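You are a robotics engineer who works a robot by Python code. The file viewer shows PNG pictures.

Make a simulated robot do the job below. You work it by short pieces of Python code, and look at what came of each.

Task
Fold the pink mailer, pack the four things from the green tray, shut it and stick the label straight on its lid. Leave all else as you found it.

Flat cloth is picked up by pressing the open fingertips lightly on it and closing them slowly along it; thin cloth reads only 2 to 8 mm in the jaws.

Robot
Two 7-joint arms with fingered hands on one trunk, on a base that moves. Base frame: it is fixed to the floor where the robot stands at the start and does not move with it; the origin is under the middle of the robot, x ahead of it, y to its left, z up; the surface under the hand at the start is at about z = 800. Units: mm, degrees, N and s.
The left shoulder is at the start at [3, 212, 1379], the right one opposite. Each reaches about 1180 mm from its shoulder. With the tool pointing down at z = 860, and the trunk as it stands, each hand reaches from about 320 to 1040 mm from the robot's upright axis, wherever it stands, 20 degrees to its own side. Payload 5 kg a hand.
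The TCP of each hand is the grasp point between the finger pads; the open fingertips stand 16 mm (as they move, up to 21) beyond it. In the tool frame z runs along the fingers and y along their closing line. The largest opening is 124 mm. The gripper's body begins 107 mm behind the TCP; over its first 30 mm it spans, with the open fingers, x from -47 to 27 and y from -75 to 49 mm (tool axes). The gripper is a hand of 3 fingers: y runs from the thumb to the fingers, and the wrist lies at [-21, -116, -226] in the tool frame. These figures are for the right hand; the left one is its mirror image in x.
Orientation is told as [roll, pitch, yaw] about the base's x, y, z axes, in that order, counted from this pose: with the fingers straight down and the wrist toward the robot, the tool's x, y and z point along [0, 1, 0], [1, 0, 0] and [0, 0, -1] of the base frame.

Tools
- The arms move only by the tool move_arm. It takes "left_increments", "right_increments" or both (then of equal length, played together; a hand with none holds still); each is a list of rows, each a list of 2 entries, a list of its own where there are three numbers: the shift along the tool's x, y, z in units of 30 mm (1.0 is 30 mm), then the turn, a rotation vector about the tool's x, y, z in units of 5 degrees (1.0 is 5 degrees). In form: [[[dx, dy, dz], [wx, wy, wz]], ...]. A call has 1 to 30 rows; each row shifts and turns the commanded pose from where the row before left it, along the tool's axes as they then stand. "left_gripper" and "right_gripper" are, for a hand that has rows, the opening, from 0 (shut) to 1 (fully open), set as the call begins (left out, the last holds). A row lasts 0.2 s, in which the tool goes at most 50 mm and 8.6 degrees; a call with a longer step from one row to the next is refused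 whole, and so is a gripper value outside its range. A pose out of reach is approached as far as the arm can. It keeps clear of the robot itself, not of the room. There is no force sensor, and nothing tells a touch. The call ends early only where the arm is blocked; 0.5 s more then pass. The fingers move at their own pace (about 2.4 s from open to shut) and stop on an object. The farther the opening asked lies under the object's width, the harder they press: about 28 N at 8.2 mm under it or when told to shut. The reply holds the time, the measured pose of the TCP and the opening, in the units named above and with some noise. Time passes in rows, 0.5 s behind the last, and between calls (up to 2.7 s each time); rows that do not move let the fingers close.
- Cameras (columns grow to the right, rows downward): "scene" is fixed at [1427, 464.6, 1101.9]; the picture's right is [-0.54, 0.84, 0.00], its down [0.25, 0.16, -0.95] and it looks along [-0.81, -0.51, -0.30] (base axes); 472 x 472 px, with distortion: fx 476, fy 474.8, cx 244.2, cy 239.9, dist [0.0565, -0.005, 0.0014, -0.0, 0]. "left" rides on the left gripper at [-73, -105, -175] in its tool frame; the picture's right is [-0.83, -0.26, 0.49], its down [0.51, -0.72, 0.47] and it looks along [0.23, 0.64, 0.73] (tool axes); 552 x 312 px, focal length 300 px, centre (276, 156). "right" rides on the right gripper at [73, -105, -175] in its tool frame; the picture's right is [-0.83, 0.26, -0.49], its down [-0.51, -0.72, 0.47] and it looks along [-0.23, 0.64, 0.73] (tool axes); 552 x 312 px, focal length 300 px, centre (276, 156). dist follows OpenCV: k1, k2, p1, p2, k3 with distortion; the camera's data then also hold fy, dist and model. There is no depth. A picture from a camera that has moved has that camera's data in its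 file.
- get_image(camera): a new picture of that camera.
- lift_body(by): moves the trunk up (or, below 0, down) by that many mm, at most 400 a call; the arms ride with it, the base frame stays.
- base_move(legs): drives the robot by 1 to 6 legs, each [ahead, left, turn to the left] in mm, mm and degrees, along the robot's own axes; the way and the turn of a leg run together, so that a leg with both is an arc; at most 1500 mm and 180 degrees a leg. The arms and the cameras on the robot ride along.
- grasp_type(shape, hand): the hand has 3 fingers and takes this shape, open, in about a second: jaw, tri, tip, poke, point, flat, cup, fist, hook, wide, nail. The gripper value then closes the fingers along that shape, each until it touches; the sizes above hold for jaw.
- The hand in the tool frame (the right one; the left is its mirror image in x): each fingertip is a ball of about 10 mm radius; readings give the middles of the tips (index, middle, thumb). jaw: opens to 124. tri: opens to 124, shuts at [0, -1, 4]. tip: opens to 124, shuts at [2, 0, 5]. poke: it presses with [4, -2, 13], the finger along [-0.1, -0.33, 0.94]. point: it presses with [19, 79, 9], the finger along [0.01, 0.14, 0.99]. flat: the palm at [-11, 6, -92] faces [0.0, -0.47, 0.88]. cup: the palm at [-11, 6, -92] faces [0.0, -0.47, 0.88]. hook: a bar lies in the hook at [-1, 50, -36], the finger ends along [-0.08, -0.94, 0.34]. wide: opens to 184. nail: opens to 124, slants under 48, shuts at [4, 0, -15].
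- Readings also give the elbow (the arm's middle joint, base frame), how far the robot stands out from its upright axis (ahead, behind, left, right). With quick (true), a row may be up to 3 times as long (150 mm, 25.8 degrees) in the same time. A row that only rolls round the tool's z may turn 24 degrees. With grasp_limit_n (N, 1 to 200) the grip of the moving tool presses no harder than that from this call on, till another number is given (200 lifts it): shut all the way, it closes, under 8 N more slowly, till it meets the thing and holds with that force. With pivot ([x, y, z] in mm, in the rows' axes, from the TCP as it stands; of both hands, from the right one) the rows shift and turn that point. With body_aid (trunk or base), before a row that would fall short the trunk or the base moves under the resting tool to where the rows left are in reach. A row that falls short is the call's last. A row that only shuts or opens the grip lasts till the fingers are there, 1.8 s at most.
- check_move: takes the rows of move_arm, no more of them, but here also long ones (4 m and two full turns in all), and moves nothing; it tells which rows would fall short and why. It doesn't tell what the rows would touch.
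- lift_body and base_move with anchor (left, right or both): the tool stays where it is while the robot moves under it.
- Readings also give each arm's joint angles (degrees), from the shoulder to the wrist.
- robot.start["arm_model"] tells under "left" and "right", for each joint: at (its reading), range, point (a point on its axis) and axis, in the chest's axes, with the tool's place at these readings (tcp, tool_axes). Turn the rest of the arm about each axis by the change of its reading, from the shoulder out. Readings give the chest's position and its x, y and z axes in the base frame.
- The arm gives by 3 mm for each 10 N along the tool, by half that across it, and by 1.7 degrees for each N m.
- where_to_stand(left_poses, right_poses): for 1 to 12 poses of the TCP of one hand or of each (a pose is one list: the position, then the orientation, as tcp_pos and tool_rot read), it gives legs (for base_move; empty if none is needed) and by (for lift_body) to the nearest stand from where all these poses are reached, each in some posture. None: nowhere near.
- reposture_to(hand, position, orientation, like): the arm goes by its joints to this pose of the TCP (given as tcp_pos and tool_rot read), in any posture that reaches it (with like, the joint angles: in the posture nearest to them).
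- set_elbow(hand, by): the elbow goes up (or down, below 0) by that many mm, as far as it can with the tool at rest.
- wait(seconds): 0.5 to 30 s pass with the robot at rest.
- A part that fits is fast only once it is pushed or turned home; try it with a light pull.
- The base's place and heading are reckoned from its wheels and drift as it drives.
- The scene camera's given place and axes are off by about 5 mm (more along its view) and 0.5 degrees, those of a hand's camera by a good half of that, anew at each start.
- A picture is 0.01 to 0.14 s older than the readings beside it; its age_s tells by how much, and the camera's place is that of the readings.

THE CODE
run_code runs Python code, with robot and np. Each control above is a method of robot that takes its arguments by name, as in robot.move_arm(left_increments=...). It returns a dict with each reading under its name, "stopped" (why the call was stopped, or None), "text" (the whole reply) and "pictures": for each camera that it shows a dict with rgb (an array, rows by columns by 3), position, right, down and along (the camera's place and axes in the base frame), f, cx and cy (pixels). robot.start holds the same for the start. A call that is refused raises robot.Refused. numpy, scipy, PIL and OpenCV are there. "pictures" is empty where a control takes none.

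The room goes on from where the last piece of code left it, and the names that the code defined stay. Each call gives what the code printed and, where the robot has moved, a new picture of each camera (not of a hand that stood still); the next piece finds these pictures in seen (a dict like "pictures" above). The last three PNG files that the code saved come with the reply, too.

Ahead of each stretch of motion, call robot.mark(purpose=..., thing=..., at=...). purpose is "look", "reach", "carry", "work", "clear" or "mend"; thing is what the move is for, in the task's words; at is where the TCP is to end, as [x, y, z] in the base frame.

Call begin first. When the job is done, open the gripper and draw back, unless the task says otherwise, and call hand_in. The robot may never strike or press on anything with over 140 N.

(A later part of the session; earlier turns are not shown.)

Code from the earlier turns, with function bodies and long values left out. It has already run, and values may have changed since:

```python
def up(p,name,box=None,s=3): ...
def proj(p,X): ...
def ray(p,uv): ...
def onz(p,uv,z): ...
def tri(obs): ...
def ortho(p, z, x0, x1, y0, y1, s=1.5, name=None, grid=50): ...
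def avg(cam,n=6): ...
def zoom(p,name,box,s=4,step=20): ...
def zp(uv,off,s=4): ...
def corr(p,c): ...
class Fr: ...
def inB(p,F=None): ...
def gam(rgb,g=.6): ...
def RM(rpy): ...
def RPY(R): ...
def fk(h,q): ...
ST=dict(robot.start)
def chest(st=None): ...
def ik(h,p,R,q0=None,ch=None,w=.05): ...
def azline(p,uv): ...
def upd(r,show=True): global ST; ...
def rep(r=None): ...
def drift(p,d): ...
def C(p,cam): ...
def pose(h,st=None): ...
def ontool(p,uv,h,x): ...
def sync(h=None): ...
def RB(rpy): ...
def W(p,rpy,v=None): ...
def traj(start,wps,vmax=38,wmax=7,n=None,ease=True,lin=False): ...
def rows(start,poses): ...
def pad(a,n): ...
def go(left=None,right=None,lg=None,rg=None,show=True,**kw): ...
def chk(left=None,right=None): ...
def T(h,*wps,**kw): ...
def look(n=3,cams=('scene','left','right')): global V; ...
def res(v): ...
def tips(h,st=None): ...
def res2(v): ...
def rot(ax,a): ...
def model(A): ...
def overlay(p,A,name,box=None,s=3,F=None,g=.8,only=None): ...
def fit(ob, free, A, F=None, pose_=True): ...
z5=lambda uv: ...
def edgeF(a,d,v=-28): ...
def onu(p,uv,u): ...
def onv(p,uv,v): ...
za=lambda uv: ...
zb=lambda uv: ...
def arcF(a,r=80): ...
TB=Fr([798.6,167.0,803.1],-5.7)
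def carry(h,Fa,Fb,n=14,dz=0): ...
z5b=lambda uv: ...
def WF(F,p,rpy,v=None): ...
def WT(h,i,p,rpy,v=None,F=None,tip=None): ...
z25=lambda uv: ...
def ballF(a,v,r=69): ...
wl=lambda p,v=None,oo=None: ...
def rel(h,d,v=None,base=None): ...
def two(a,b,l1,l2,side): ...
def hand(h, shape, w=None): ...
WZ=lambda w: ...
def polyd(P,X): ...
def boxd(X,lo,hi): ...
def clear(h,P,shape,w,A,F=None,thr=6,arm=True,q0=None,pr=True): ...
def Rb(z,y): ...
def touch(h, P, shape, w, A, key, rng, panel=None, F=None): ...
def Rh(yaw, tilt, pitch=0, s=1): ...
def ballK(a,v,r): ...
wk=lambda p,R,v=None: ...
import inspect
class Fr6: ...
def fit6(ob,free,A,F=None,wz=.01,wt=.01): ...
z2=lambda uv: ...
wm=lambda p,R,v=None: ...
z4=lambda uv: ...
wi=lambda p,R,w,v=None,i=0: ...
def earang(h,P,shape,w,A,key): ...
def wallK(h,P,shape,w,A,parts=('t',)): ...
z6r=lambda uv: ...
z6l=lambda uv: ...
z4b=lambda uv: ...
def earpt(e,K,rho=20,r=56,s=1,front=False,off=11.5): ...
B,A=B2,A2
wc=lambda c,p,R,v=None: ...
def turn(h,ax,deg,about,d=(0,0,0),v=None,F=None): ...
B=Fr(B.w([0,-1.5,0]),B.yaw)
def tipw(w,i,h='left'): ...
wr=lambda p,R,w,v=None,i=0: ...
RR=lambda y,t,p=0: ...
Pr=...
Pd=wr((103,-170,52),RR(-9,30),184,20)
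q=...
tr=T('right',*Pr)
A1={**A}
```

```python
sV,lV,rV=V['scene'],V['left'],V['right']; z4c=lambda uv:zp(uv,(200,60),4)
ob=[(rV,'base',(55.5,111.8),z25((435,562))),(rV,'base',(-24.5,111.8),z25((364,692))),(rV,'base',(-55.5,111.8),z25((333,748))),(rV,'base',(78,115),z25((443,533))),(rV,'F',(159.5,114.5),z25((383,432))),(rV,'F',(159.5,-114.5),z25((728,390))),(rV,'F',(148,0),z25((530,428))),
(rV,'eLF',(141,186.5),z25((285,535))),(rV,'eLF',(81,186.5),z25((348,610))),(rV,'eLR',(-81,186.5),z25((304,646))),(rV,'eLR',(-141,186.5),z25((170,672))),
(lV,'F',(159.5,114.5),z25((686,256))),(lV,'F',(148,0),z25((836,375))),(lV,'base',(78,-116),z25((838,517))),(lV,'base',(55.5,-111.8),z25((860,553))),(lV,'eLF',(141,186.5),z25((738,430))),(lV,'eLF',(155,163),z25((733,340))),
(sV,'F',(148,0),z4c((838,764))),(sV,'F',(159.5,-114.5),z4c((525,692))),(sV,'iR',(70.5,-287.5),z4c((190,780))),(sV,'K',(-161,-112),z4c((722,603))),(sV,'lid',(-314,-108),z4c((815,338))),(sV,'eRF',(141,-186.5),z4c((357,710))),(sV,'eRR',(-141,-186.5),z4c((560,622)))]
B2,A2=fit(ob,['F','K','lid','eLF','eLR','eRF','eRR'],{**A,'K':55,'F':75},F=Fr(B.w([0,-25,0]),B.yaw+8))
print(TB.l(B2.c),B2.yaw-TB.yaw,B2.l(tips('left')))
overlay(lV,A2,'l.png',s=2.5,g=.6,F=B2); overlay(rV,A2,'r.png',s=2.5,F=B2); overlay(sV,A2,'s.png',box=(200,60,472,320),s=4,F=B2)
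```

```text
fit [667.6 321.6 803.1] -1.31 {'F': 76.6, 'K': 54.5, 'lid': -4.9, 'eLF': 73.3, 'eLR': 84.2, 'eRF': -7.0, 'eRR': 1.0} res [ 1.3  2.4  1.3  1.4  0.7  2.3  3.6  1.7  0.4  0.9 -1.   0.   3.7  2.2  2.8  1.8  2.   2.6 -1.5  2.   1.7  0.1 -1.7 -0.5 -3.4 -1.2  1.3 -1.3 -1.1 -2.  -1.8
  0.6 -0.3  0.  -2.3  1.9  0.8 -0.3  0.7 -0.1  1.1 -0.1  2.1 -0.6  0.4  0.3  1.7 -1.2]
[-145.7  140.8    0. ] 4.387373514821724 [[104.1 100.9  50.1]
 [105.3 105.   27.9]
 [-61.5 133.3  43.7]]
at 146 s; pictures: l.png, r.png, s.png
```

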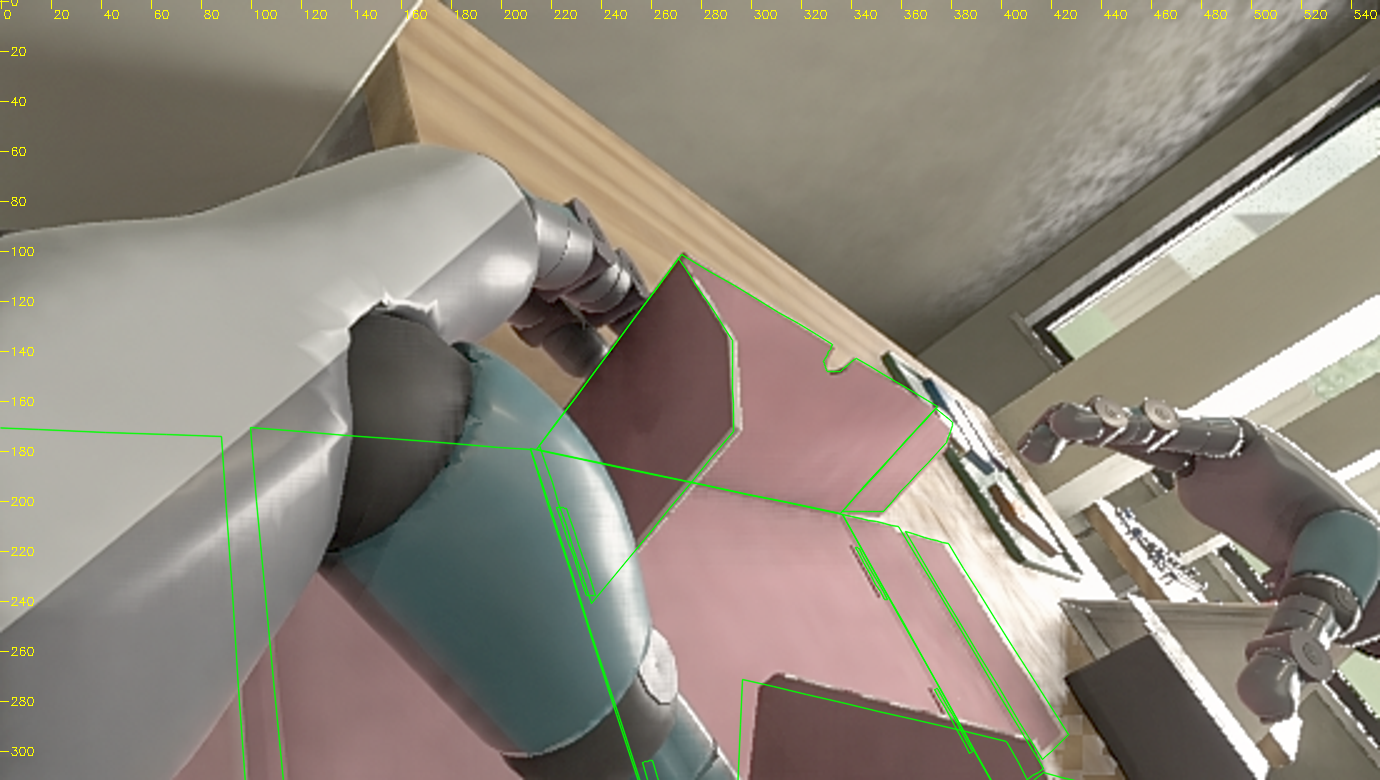

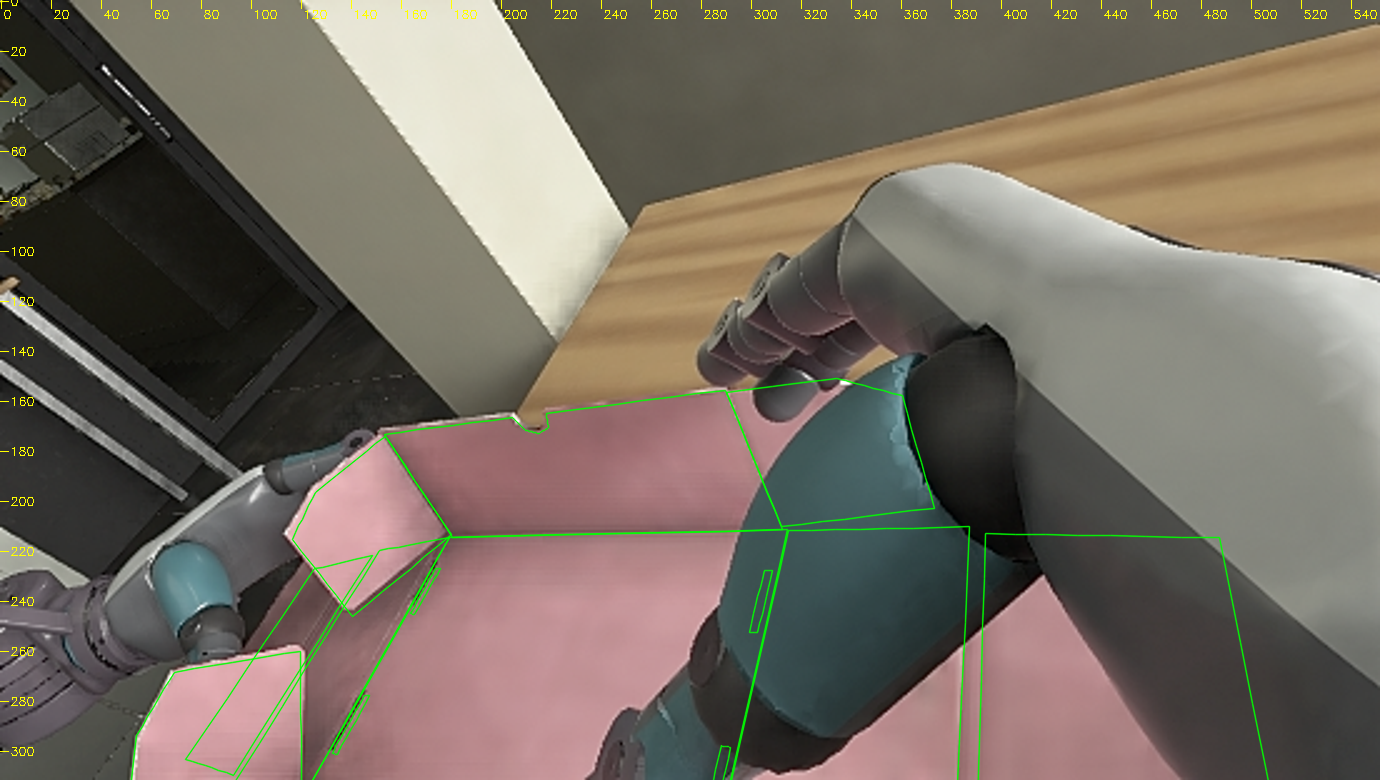

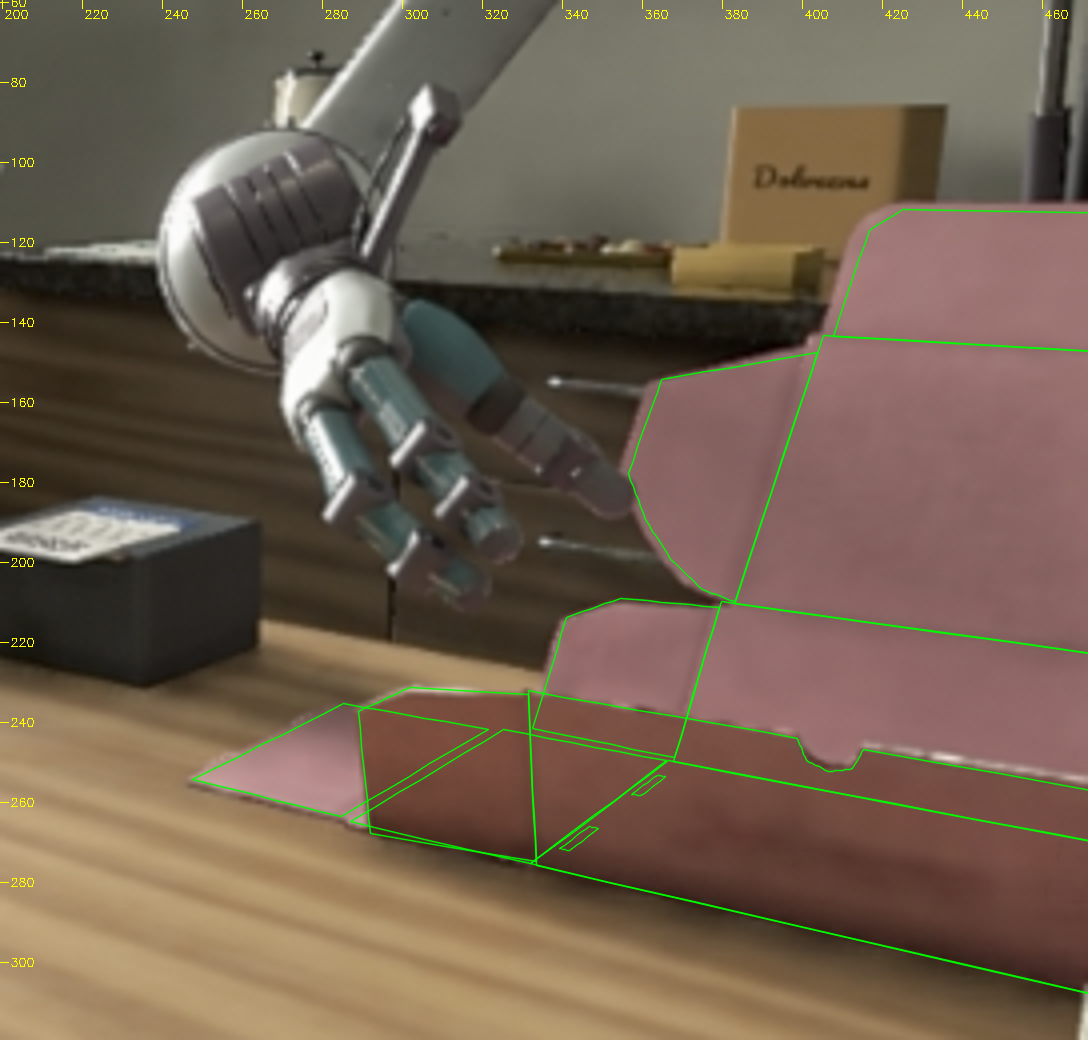

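```python
B,A=B2,A2; A['oL']=-2
src=inspect.getsource(hand).replace("[-21,-116,-227],58)","[-21,-116,-227],65)").replace("73+45*f)","(73+25*w/124 if w<124 else 98+(w-124)*.66))"); exec(src)
rep()
Pl=[W((24,150,62),Rh(-12,20,0),28),W((26,135,135),(-45,-8,-42),36),W((26,50,135),(-10,-16,-80),36),W((26,12,85),(0,-18,-90),30),W((26,10,32),(0,-18,-90),24)]
tl=T('left',*Pl); print(len(tl)); q=None
for k,P in enumerate(tl):
    print(k,B.l(P[0]).round(),end=' '); q=clear('left',P,'wide',max(0,148-15*k),A,thr=12,q0=q)
Ppin=W((26,10,21),(0,-18,-90)); clear('left',Ppin,'wide',0,{**A,'K':90,'F':90},thr=20,q0=q)
def earpt(e,K,rho=20,r=56,s=1,front=False,off=11.5):
    e=np.radians(e); K=np.radians(K); v=114.5+r*np.cos(e)+off*np.sin(e); n=r*np.sin(e)-off*np.cos(e)
    u=-78-rho*np.cos(K)+n*np.sin(K); return np.array([-u if front else u,s*v,rho*np.sin(K)+n*np.cos(K)])
q=None
for e,F,y in((-14,77,-14),(25,84,-12),(50,86,-10),(75,86,-8),(100,84,-5),(125,80,-2),(140,78,0)):
    p=earpt(e,F,32,52,-1,True,14); P=wr(p,RR(y,42),60,i=2); AA={**A,'F':F}
    t=[a for a in range(-10,180,2) if touch('right',P,'jaw',60,AA,'eRF',[a])]; print(e,p.round(),t[-1:],end=' ')
    q=clear('right',P,'jaw',60,{**AA,'eRF':t[-1]+2 if t else -7},thr=14,q0=q)
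```

```text
t 139.4 stopped None
left B [ 21.2 113.5  41.6] rpy [-78.    0.  -10.1] w 148.4 elb [-470.   425.8  194.3] err [ 0.2  1.4 -2.2]
right B [ -10.9 -156.4  122.1] rpy [57.2  0.   0.9] w 115.8 elb [-507.9 -577.   206.6] err [-1.3 -2.1 -1.9]
19
0 [ 22. 129.  50.] F:i3 2,m3 10 | eLF:i3 2,m3 10    q [15, 40, -24, 83, 126, -49, -15] e 0.0 elbTB [-648, 547, 207]
1 [ 24. 150.  62.] F:i3 7 | eLF:i3 7    q [17, 44, -25, 85, 123, -48, -13] e 0.0 elbTB [-646, 571, 229]
2 [ 25. 149.  76.] F:i3 3,m3 7 | eLF:i3 -2,m3 6    q [20, 45, -27, 86, 121, -51, -15] e 0.0 elbTB [-631, 579, 240]
3 [ 25. 148.  94.] F:m3 8 | eLF:m3 -1    q [23, 46, -28, 87, 119, -54, -16] e 0.0 elbTB [-616, 586, 251]
4 [ 25. 145. 111.] eLF:m3 9    q [26, 47, -30, 88, 117, -57, -17] e 0.0 elbTB [-601, 592, 262]
5 [ 26. 141. 125.]     q [29, 47, -31, 89, 114, -61, -19] e 0.0 elbTB [-585, 595, 272]
6 [ 26. 137. 134.]     q [32, 47, -33, 89, 112, -63, -21] e 0.0 elbTB [-570, 596, 280]
7 [ 26. 132. 135.]     q [34, 46, -34, 89, 110, -66, -25] e 0.0 elbTB [-559, 593, 282]
8 [ 26. 124. 135.]     q [35, 46, -34, 90, 108, -67, -30] e 0.0 elbTB [-551, 589, 281]
9 [ 26. 113. 135.]     q [36, 45, -35, 91, 107, -68, -34] e 0.0 elbTB [-543, 584, 280]
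10 [ 26.  99. 135.]     q [37, 44, -36, 92, 105, -68, -38] e 0.0 elbTB [-535, 579, 279]
11 [ 26.  84. 135.]     q [38, 43, -37, 93, 102, -69, -42] e 0.0 elbTB [-526, 573, 277]
12 [ 26.  68. 135.]     q [39, 42, -38, 95, 100, -69, -46] e 0.0 elbTB [-518, 567, 275]
13 [ 26.  53. 135.]     q [40, 41, -39, 96, 98, -69, -50] e 0.0 elbTB [-510, 560, 274]
14 [ 26.  33. 122.]     q [39, 39, -40, 96, 96, -68, -55] e 0.0 elbTB [-507, 549, 265]
15 [26. 14. 92.]     q [38, 37, -41, 95, 95, -66, -62] e 0.0 elbTB [-508, 535, 251]
16 [26. 11. 68.]     q [37, 36, -42, 93, 94, -66, -66] e 0.0 elbTB [-512, 528, 242]
17 [26. 10. 44.]     q [36, 35, -42, 91, 94, -65, -68] e 0.0 elbTB [-514, 521, 235]
18 [26. 10. 32.]     q [36, 35, -42, 89, 94, -64, -70] e 0.0 elbTB [-515, 518, 232]
base:i3 9,m3 9,t3 1 | F:m1 20 | wL:cam 9 | table:i3 13,m3 13,t3 5    q [35, 34, -42, 88, 94, -64, -71] e 0.0 elbTB [-516, 515, 229]
-14 [ 111. -162.   25.] [-4] eRF:t1 6,t2 2,t3 10 | table:m3 4    q [30, 27, -27, 78, 79, -50, 4] e 0.1 elbTB [-451, -361, 190]
25 [  72. -168.   33.] [22] eRF:t2 7,t3 0 | table:m3 12    q [25, 30, -25, 87, 76, -48, 10] e 0.0 elbTB [-489, -388, 185]
50 [  49. -159.   34.] [48] eRF:t3 1 | table:m3 13    q [22, 31, -25, 92, 72, -46, 15] e 0.0 elbTB [-513, -395, 179]
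75 [  34. -141.   35.] [74] eRF:t3 1 | table:m3 14    q [19, 30, -25, 96, 66, -45, 20] e 0.0 elbTB [-530, -392, 170]
100 [  28. -119.   37.] [98] eRF:t3 0    q [17, 28, -24, 98, 59, -44, 27] e 0.0 elbTB [-542, -378, 159]
125 [ 34. -96.  40.] [124] eRF:t3 1    q [17, 25, -23, 99, 52, -45, 32] e 0.0 elbTB [-546, -354, 147]
140 [ 41. -84.  40.] [138] eRF:t3 0    q [17, 23, -23, 99, 47, -45, 35] e 0.0 elbTB [-546, -338, 141]
at 146 s; pictures: none, as the robot has not moved
```

```python
sync('left')
Pl=[W((25,160,58),Rh(-12,18,0),28),W((26,150,135),(-48,-7,-40),36),W((26,50,135),(-10,-16,-80),36),W((27,12,85),(0,-18,-90),30),W((27,10,32),(0,-18,-90),24),W((27,10,15),(0,-18,-90),9)]
tl=T('left',*Pl)
Pr=[wr((60,-172,135),RR(-8,38),60,24,i=2),wr((124,-174,118),RR(-13,41),60,24,i=2),wr((124,-168,43),RR(-14,42),60,18,i=2)]
tr=T('right',*Pr,n=len(tl)-3); q=None
for k,P in enumerate(tr):
    if k%2==0: print(k,B.l(P[0]).round(),end=' '); q=clear('right',P,'jaw',max(60,116-10*k),A,thr=12,q0=q)
for k,P in enumerate(tl[:7]): clear('left',P,'wide',max(0,148-15*k),A,thr=8,arm=False)
robot.mark(purpose='mend',thing='base of the pink mailer (pin it again) and its right front ear',at=tl[-1][0].tolist())
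go(tl,tr,lg=0.0,rg=60/124)
look(3)
overlay(V['right'],A,'r.png',s=2.5); overlay(V['left'],A,'l.png',s=2.5,g=.7); overlay(V['scene'],A,'s.png',box=(200,60,472,320),s=4)
print(B.l(tips('left')),B.l(tips('right')),ST['right_joint angles'],TB.l(ST['right_elbow']))
```

```text
0 [  -2. -156.  126.]     q [9, 41, -21, 114, 64, -37, 40] e 0.0 elbTB [-597, -473, 205]
2 [  29. -162.  133.]     q [14, 41, -23, 110, 68, -40, 36] e 0.0 elbTB [-564, -468, 210]
4 [  59. -166.  135.]     q [19, 40, -24, 106, 72, -42, 32] e 0.0 elbTB [-533, -460, 213]
6 [  90. -167.  136.]     q [24, 38, -26, 101, 74, -45, 28] e 0.0 elbTB [-503, -447, 216]
8 [ 124. -167.  134.] card:forearm 21    q [29, 36, -27, 95, 77, -48, 23] e 0.0 elbTB [-470, -429, 220]
10 [ 158. -166.  125.] card:forearm 18    q [34, 33, -28, 88, 79, -51, 17] e 0.0 elbTB [-437, -406, 224]
12 [ 165. -166.  112.] card:forearm 18    q [35, 32, -29, 85, 80, -51, 14] e 0.0 elbTB [-430, -398, 224]
14 [ 165. -164.   93.] card:forearm 21    q [34, 32, -29, 83, 81, -51, 11] e 0.0 elbTB [-431, -392, 219]
16 [ 165. -161.   67.] eRF:t3 10    q [34, 30, -30, 80, 81, -50, 8] e 0.0 elbTB [-433, -383, 213]
18 [ 165. -159.   44.] eRF:t2 11    q [33, 29, -30, 78, 82, -49, 5] e 0.0 elbTB [-434, -374, 208]
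F:i3 4 | eLF:i3 4    
    
    
eLF:i3 6    
    
    
    
t 151.9 stopped None
left B [26.5 11.4 20.5] rpy [ -0.1 -17.7 -90.2] w 0.0 elb [-340.8  396.6  229.3] err [-0.5  1.4  5.5]
right B [ 164.6 -162.    43.4] rpy [48.4 -0.3 13.8] w 60.0 elb [-326.6 -493.2  209.6] err [ 0.1 -3.  -0.6]
[[18.3  5.1 17.3]
 [42.4  4.3 17.1]
 [25.2 21.7 14.6]] [[ 200.6 -142.8   46.8]
 [ 204.7 -158.5   28.4]
 [ 123.2 -168.9   40.2]] [33.5, 29.5, -30.2, 77.3, 83.0, -48.5, 4.3] [-433.6 -375.9  209.6]
at 152 s; pictures: scene, right, left, r.png, l.png, s.png
```

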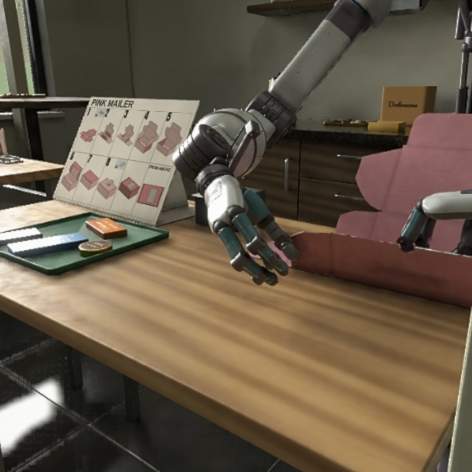

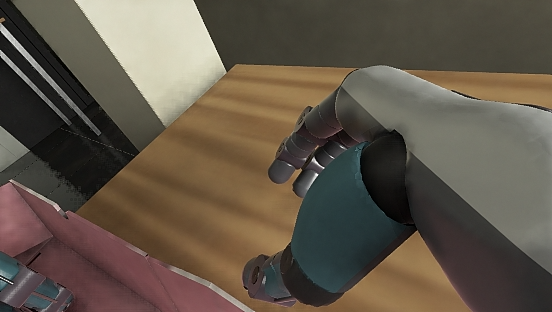

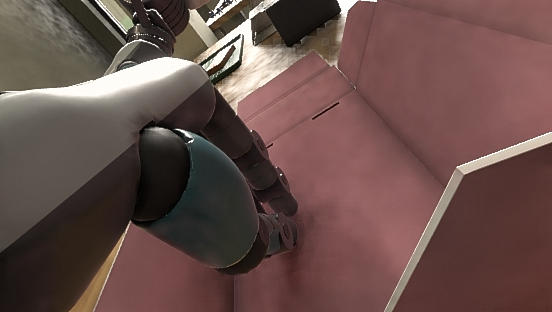

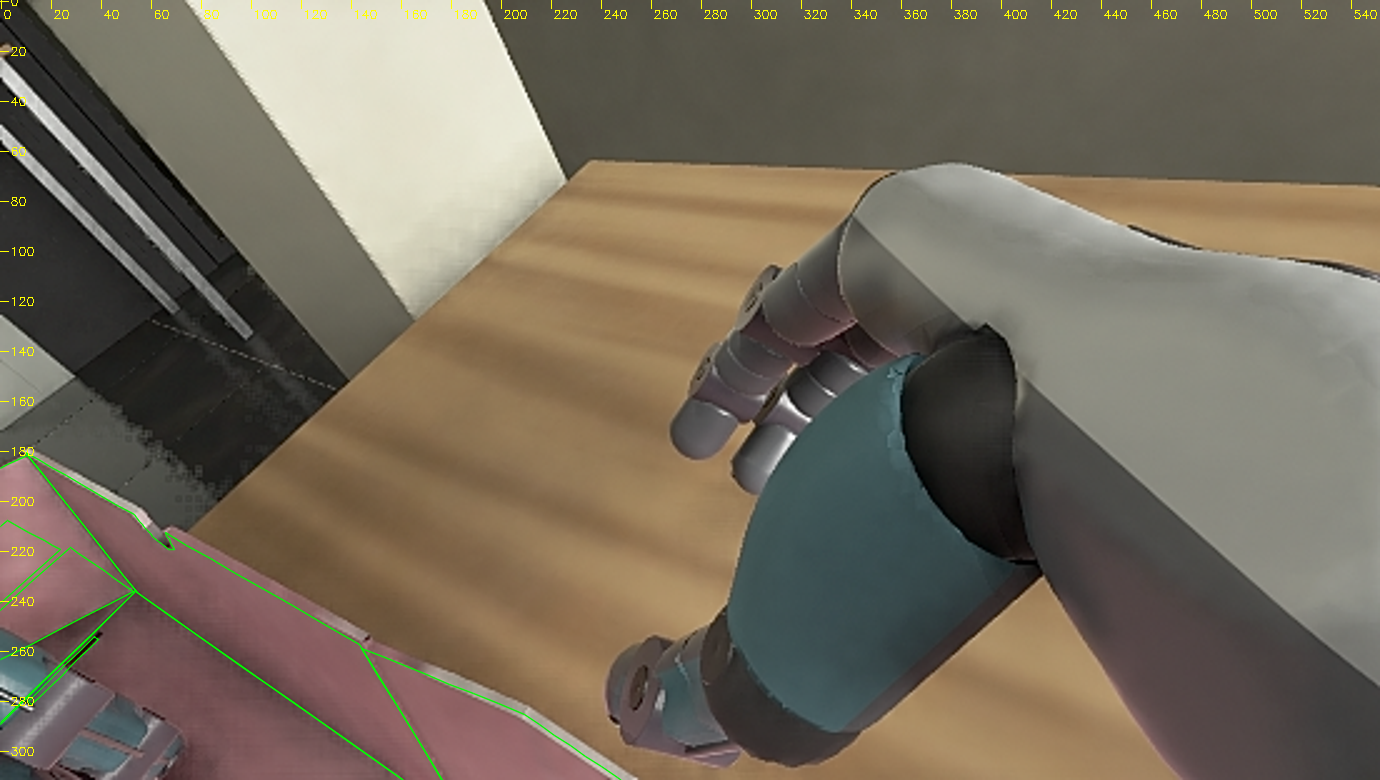

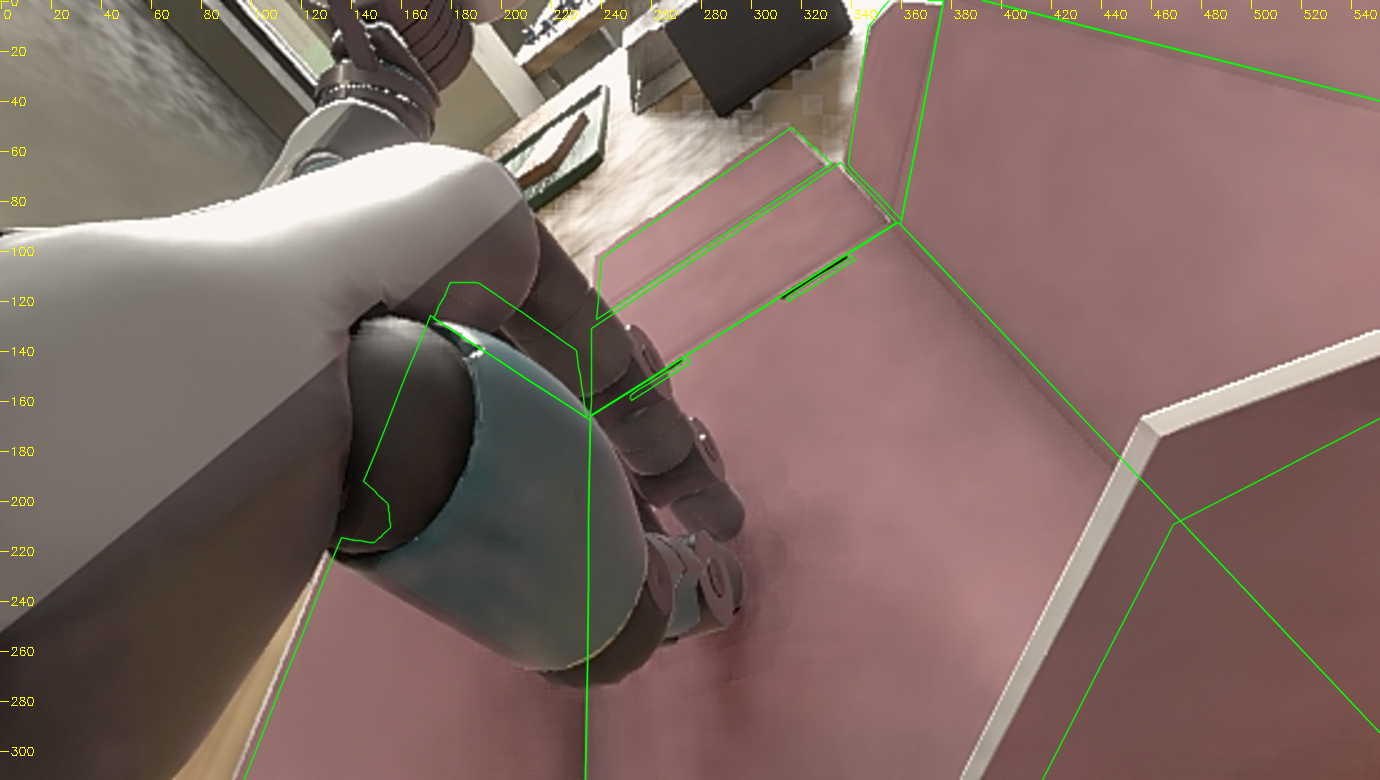

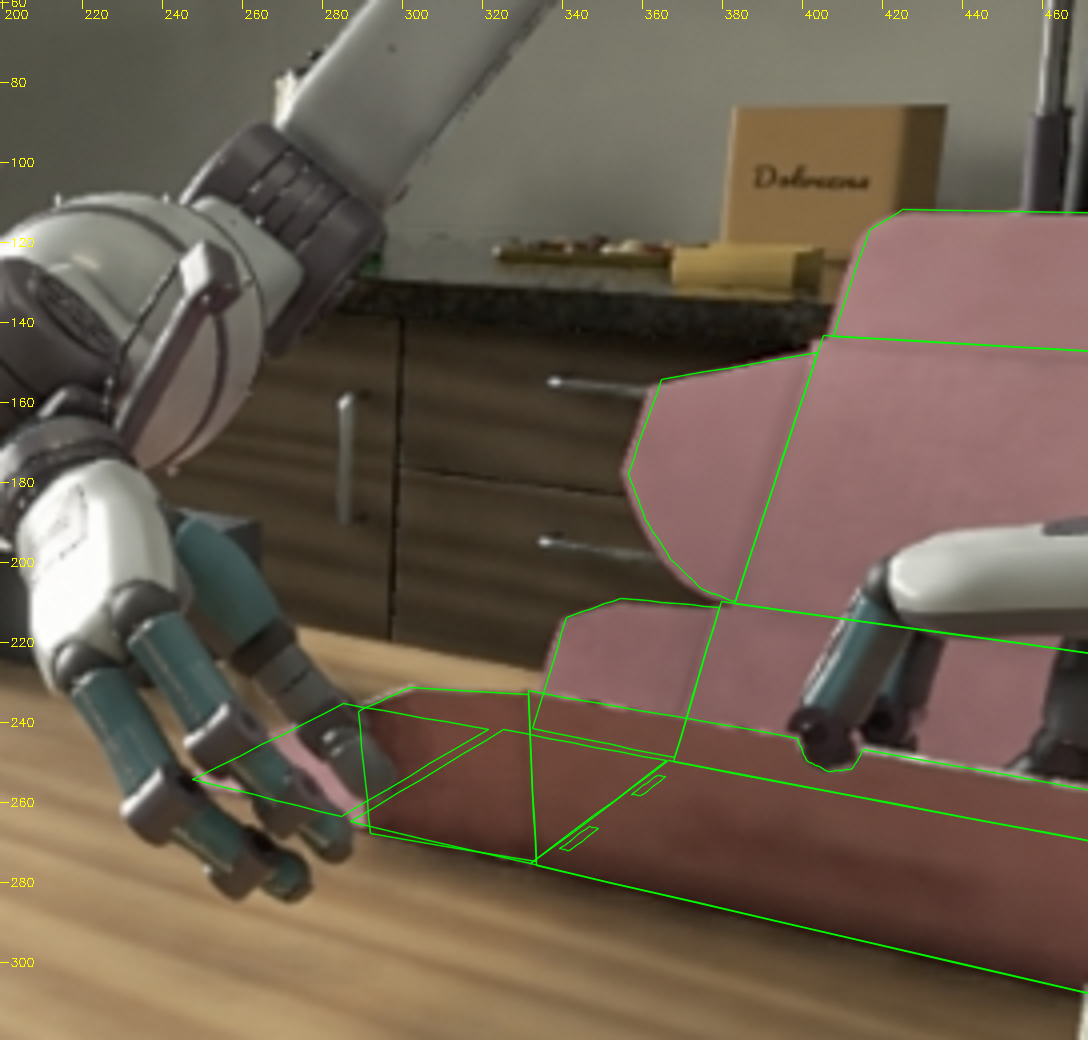

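```python
Pr=[wr((104,-166,36),RR(-14,42),60,18,i=2)]+[wr(earpt(e,F,33,52,-1,True,14),RR(y,42),60,18,i=2) for e,F,y in((25,84,-12),(50,86,-10),(75,86,-8))]
robot.mark(purpose='work',thing='right front ear of the pink mailer',at=Pr[-1][0].tolist())
tr=T('right',*Pr); go(T('left',rel('left',(0,0,-3)),n=1),tr)
look(3)
A1={**A,'F':86,'eRF':75}
overlay(V['right'],A1,'r.png',s=2.5); overlay(V['left'],A1,'l.png',s=2.5,g=.7); overlay(V['scene'],A1,'s.png',box=(200,60,472,320),s=4)
print(B.l(tips('right')))
```

```text
t 154.6 stopped None
left B [25.  10.1 16.6] rpy [ -0.1 -18.2 -90.3] w 0.0 elb [-342.8  395.6  223.2] err [-2.   0.1  4.6]
right B [  73.5 -136.6   35.7] rpy [48.4 -0.1  8.1] w 60.7 elb [-411.2 -529.3  192.5] err [-1.6  0.2 -1.5]
[[ 111.3 -121.1   39. ]
 [ 113.7 -137.1   20.5]
 [  31.4 -140.    34.5]]
at 155 s; pictures: scene, right, left, r.png, l.png, s.png
```

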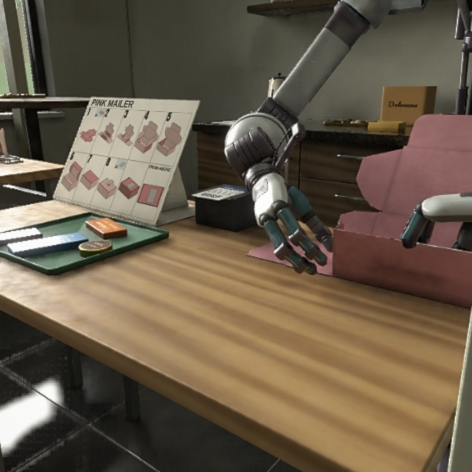

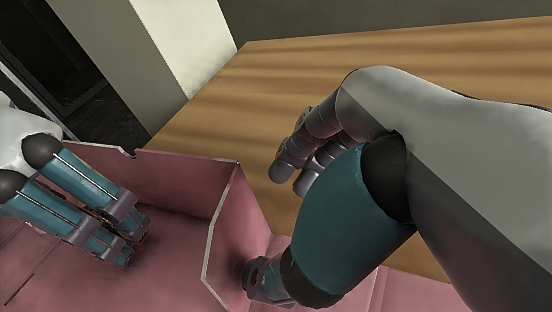

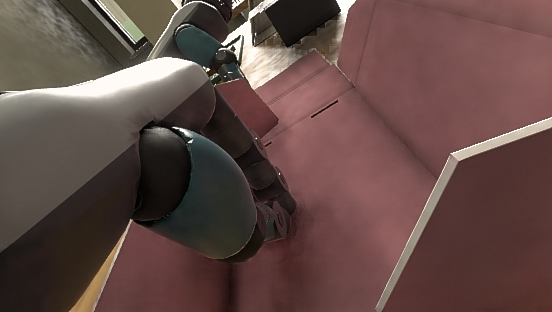

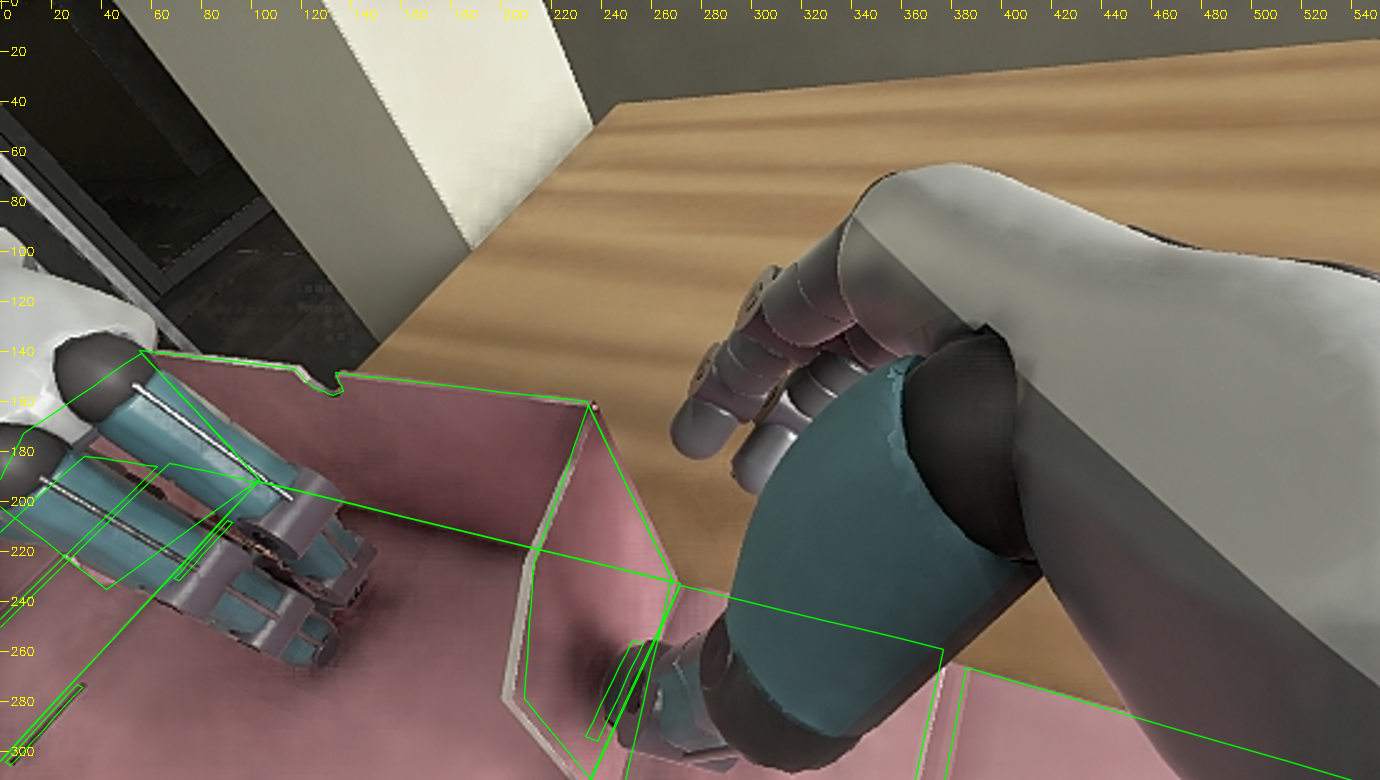

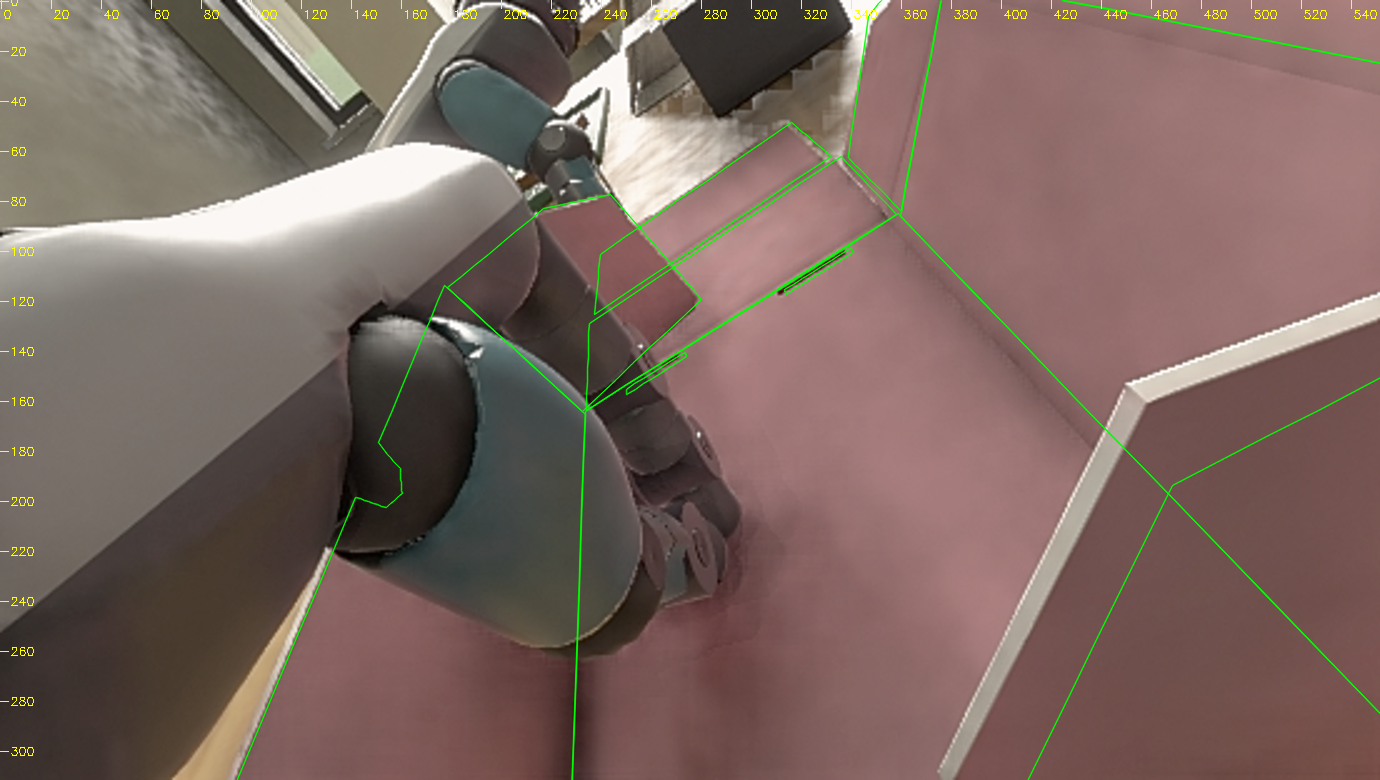

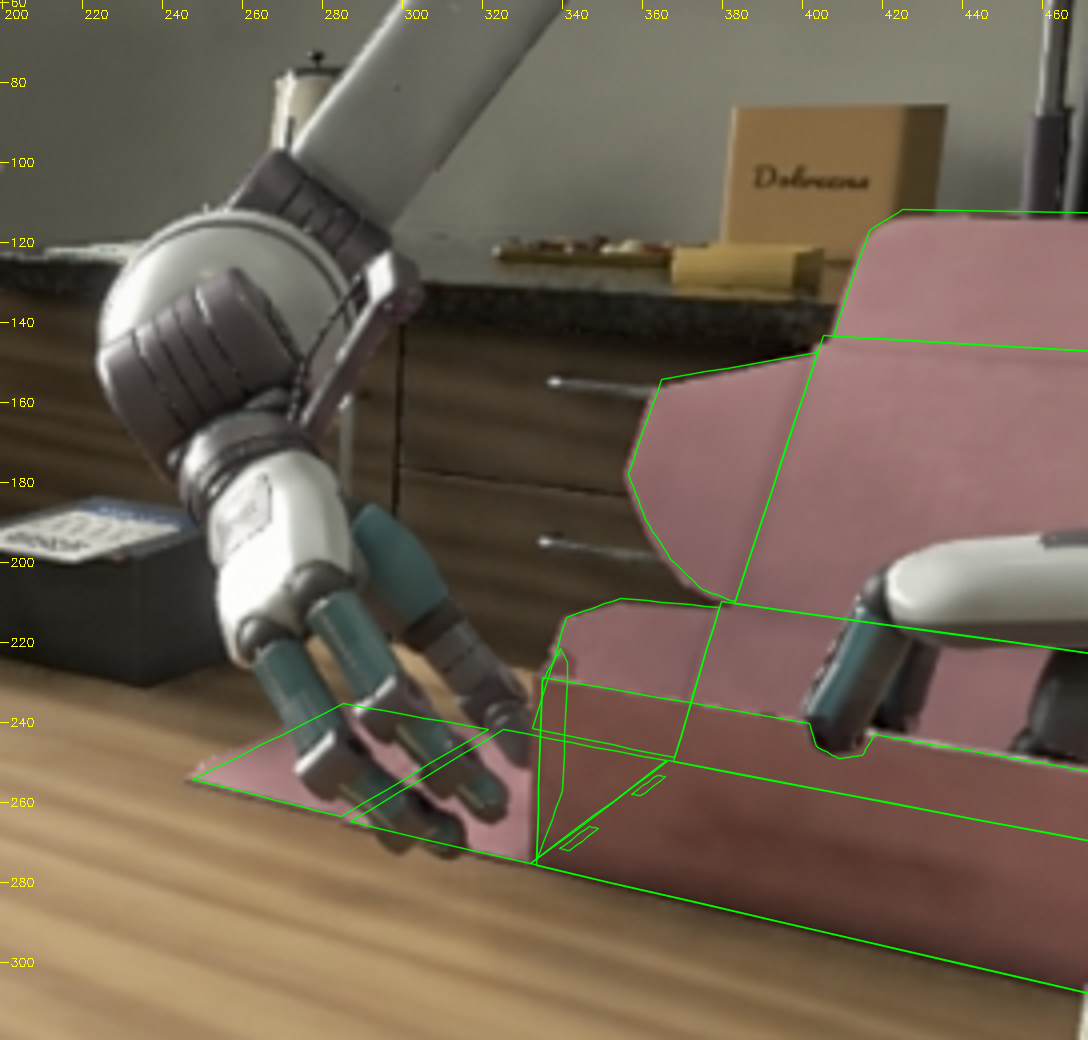

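```python
Pr=[wr(earpt(e,F,36,52,-1,True,14),RR(y,42),60,16,i=2) for e,F,y in((100,84,-5),(124,82,-2))]+[wr((34,-78,44),RR(0,42),60,16,i=2)]
go(None,T('right',*Pr),show=False); print(B.l(tips('right')))
go(None,T('right',rel('right',(-1,1,0)),n=4),rg=18/124)
look(3)
A1={**A,'F':88,'eRF':160}
overlay(V['right'],A1,'r.png',s=2.5); overlay(V['left'],A1,'l.png',s=2.5,g=.7)
print(B.l(tips('right')),B.l(tips('left')))
```

```text
[[114.6 -72.   46.6]
 [114.8 -88.3  28.2]
 [ 33.8 -79.4  40.7]]
t 157.9 stopped None
left B [25.1 10.1 16.6] rpy [ -0.1 -18.2 -90.3] w 0.0 elb [-342.8  395.6  223.2] err [-1.9  0.1  4.6]
right B [ 73.5 -80.   43. ] rpy [48.3 -0.1  0. ] w 23.6 elb [-431.5 -477.4  157.5] err [-1.  -1.9 -2. ]
[[ 85.7 -72.7  46.6]
 [ 89.3 -89.2  29. ]
 [ 53.  -78.5  41.8]] [[18.2  3.  13.9]
 [39.9  7.1 14.5]
 [26.7 13.1 14.6]]
at 158 s; pictures: scene, right, r.png, l.png
```

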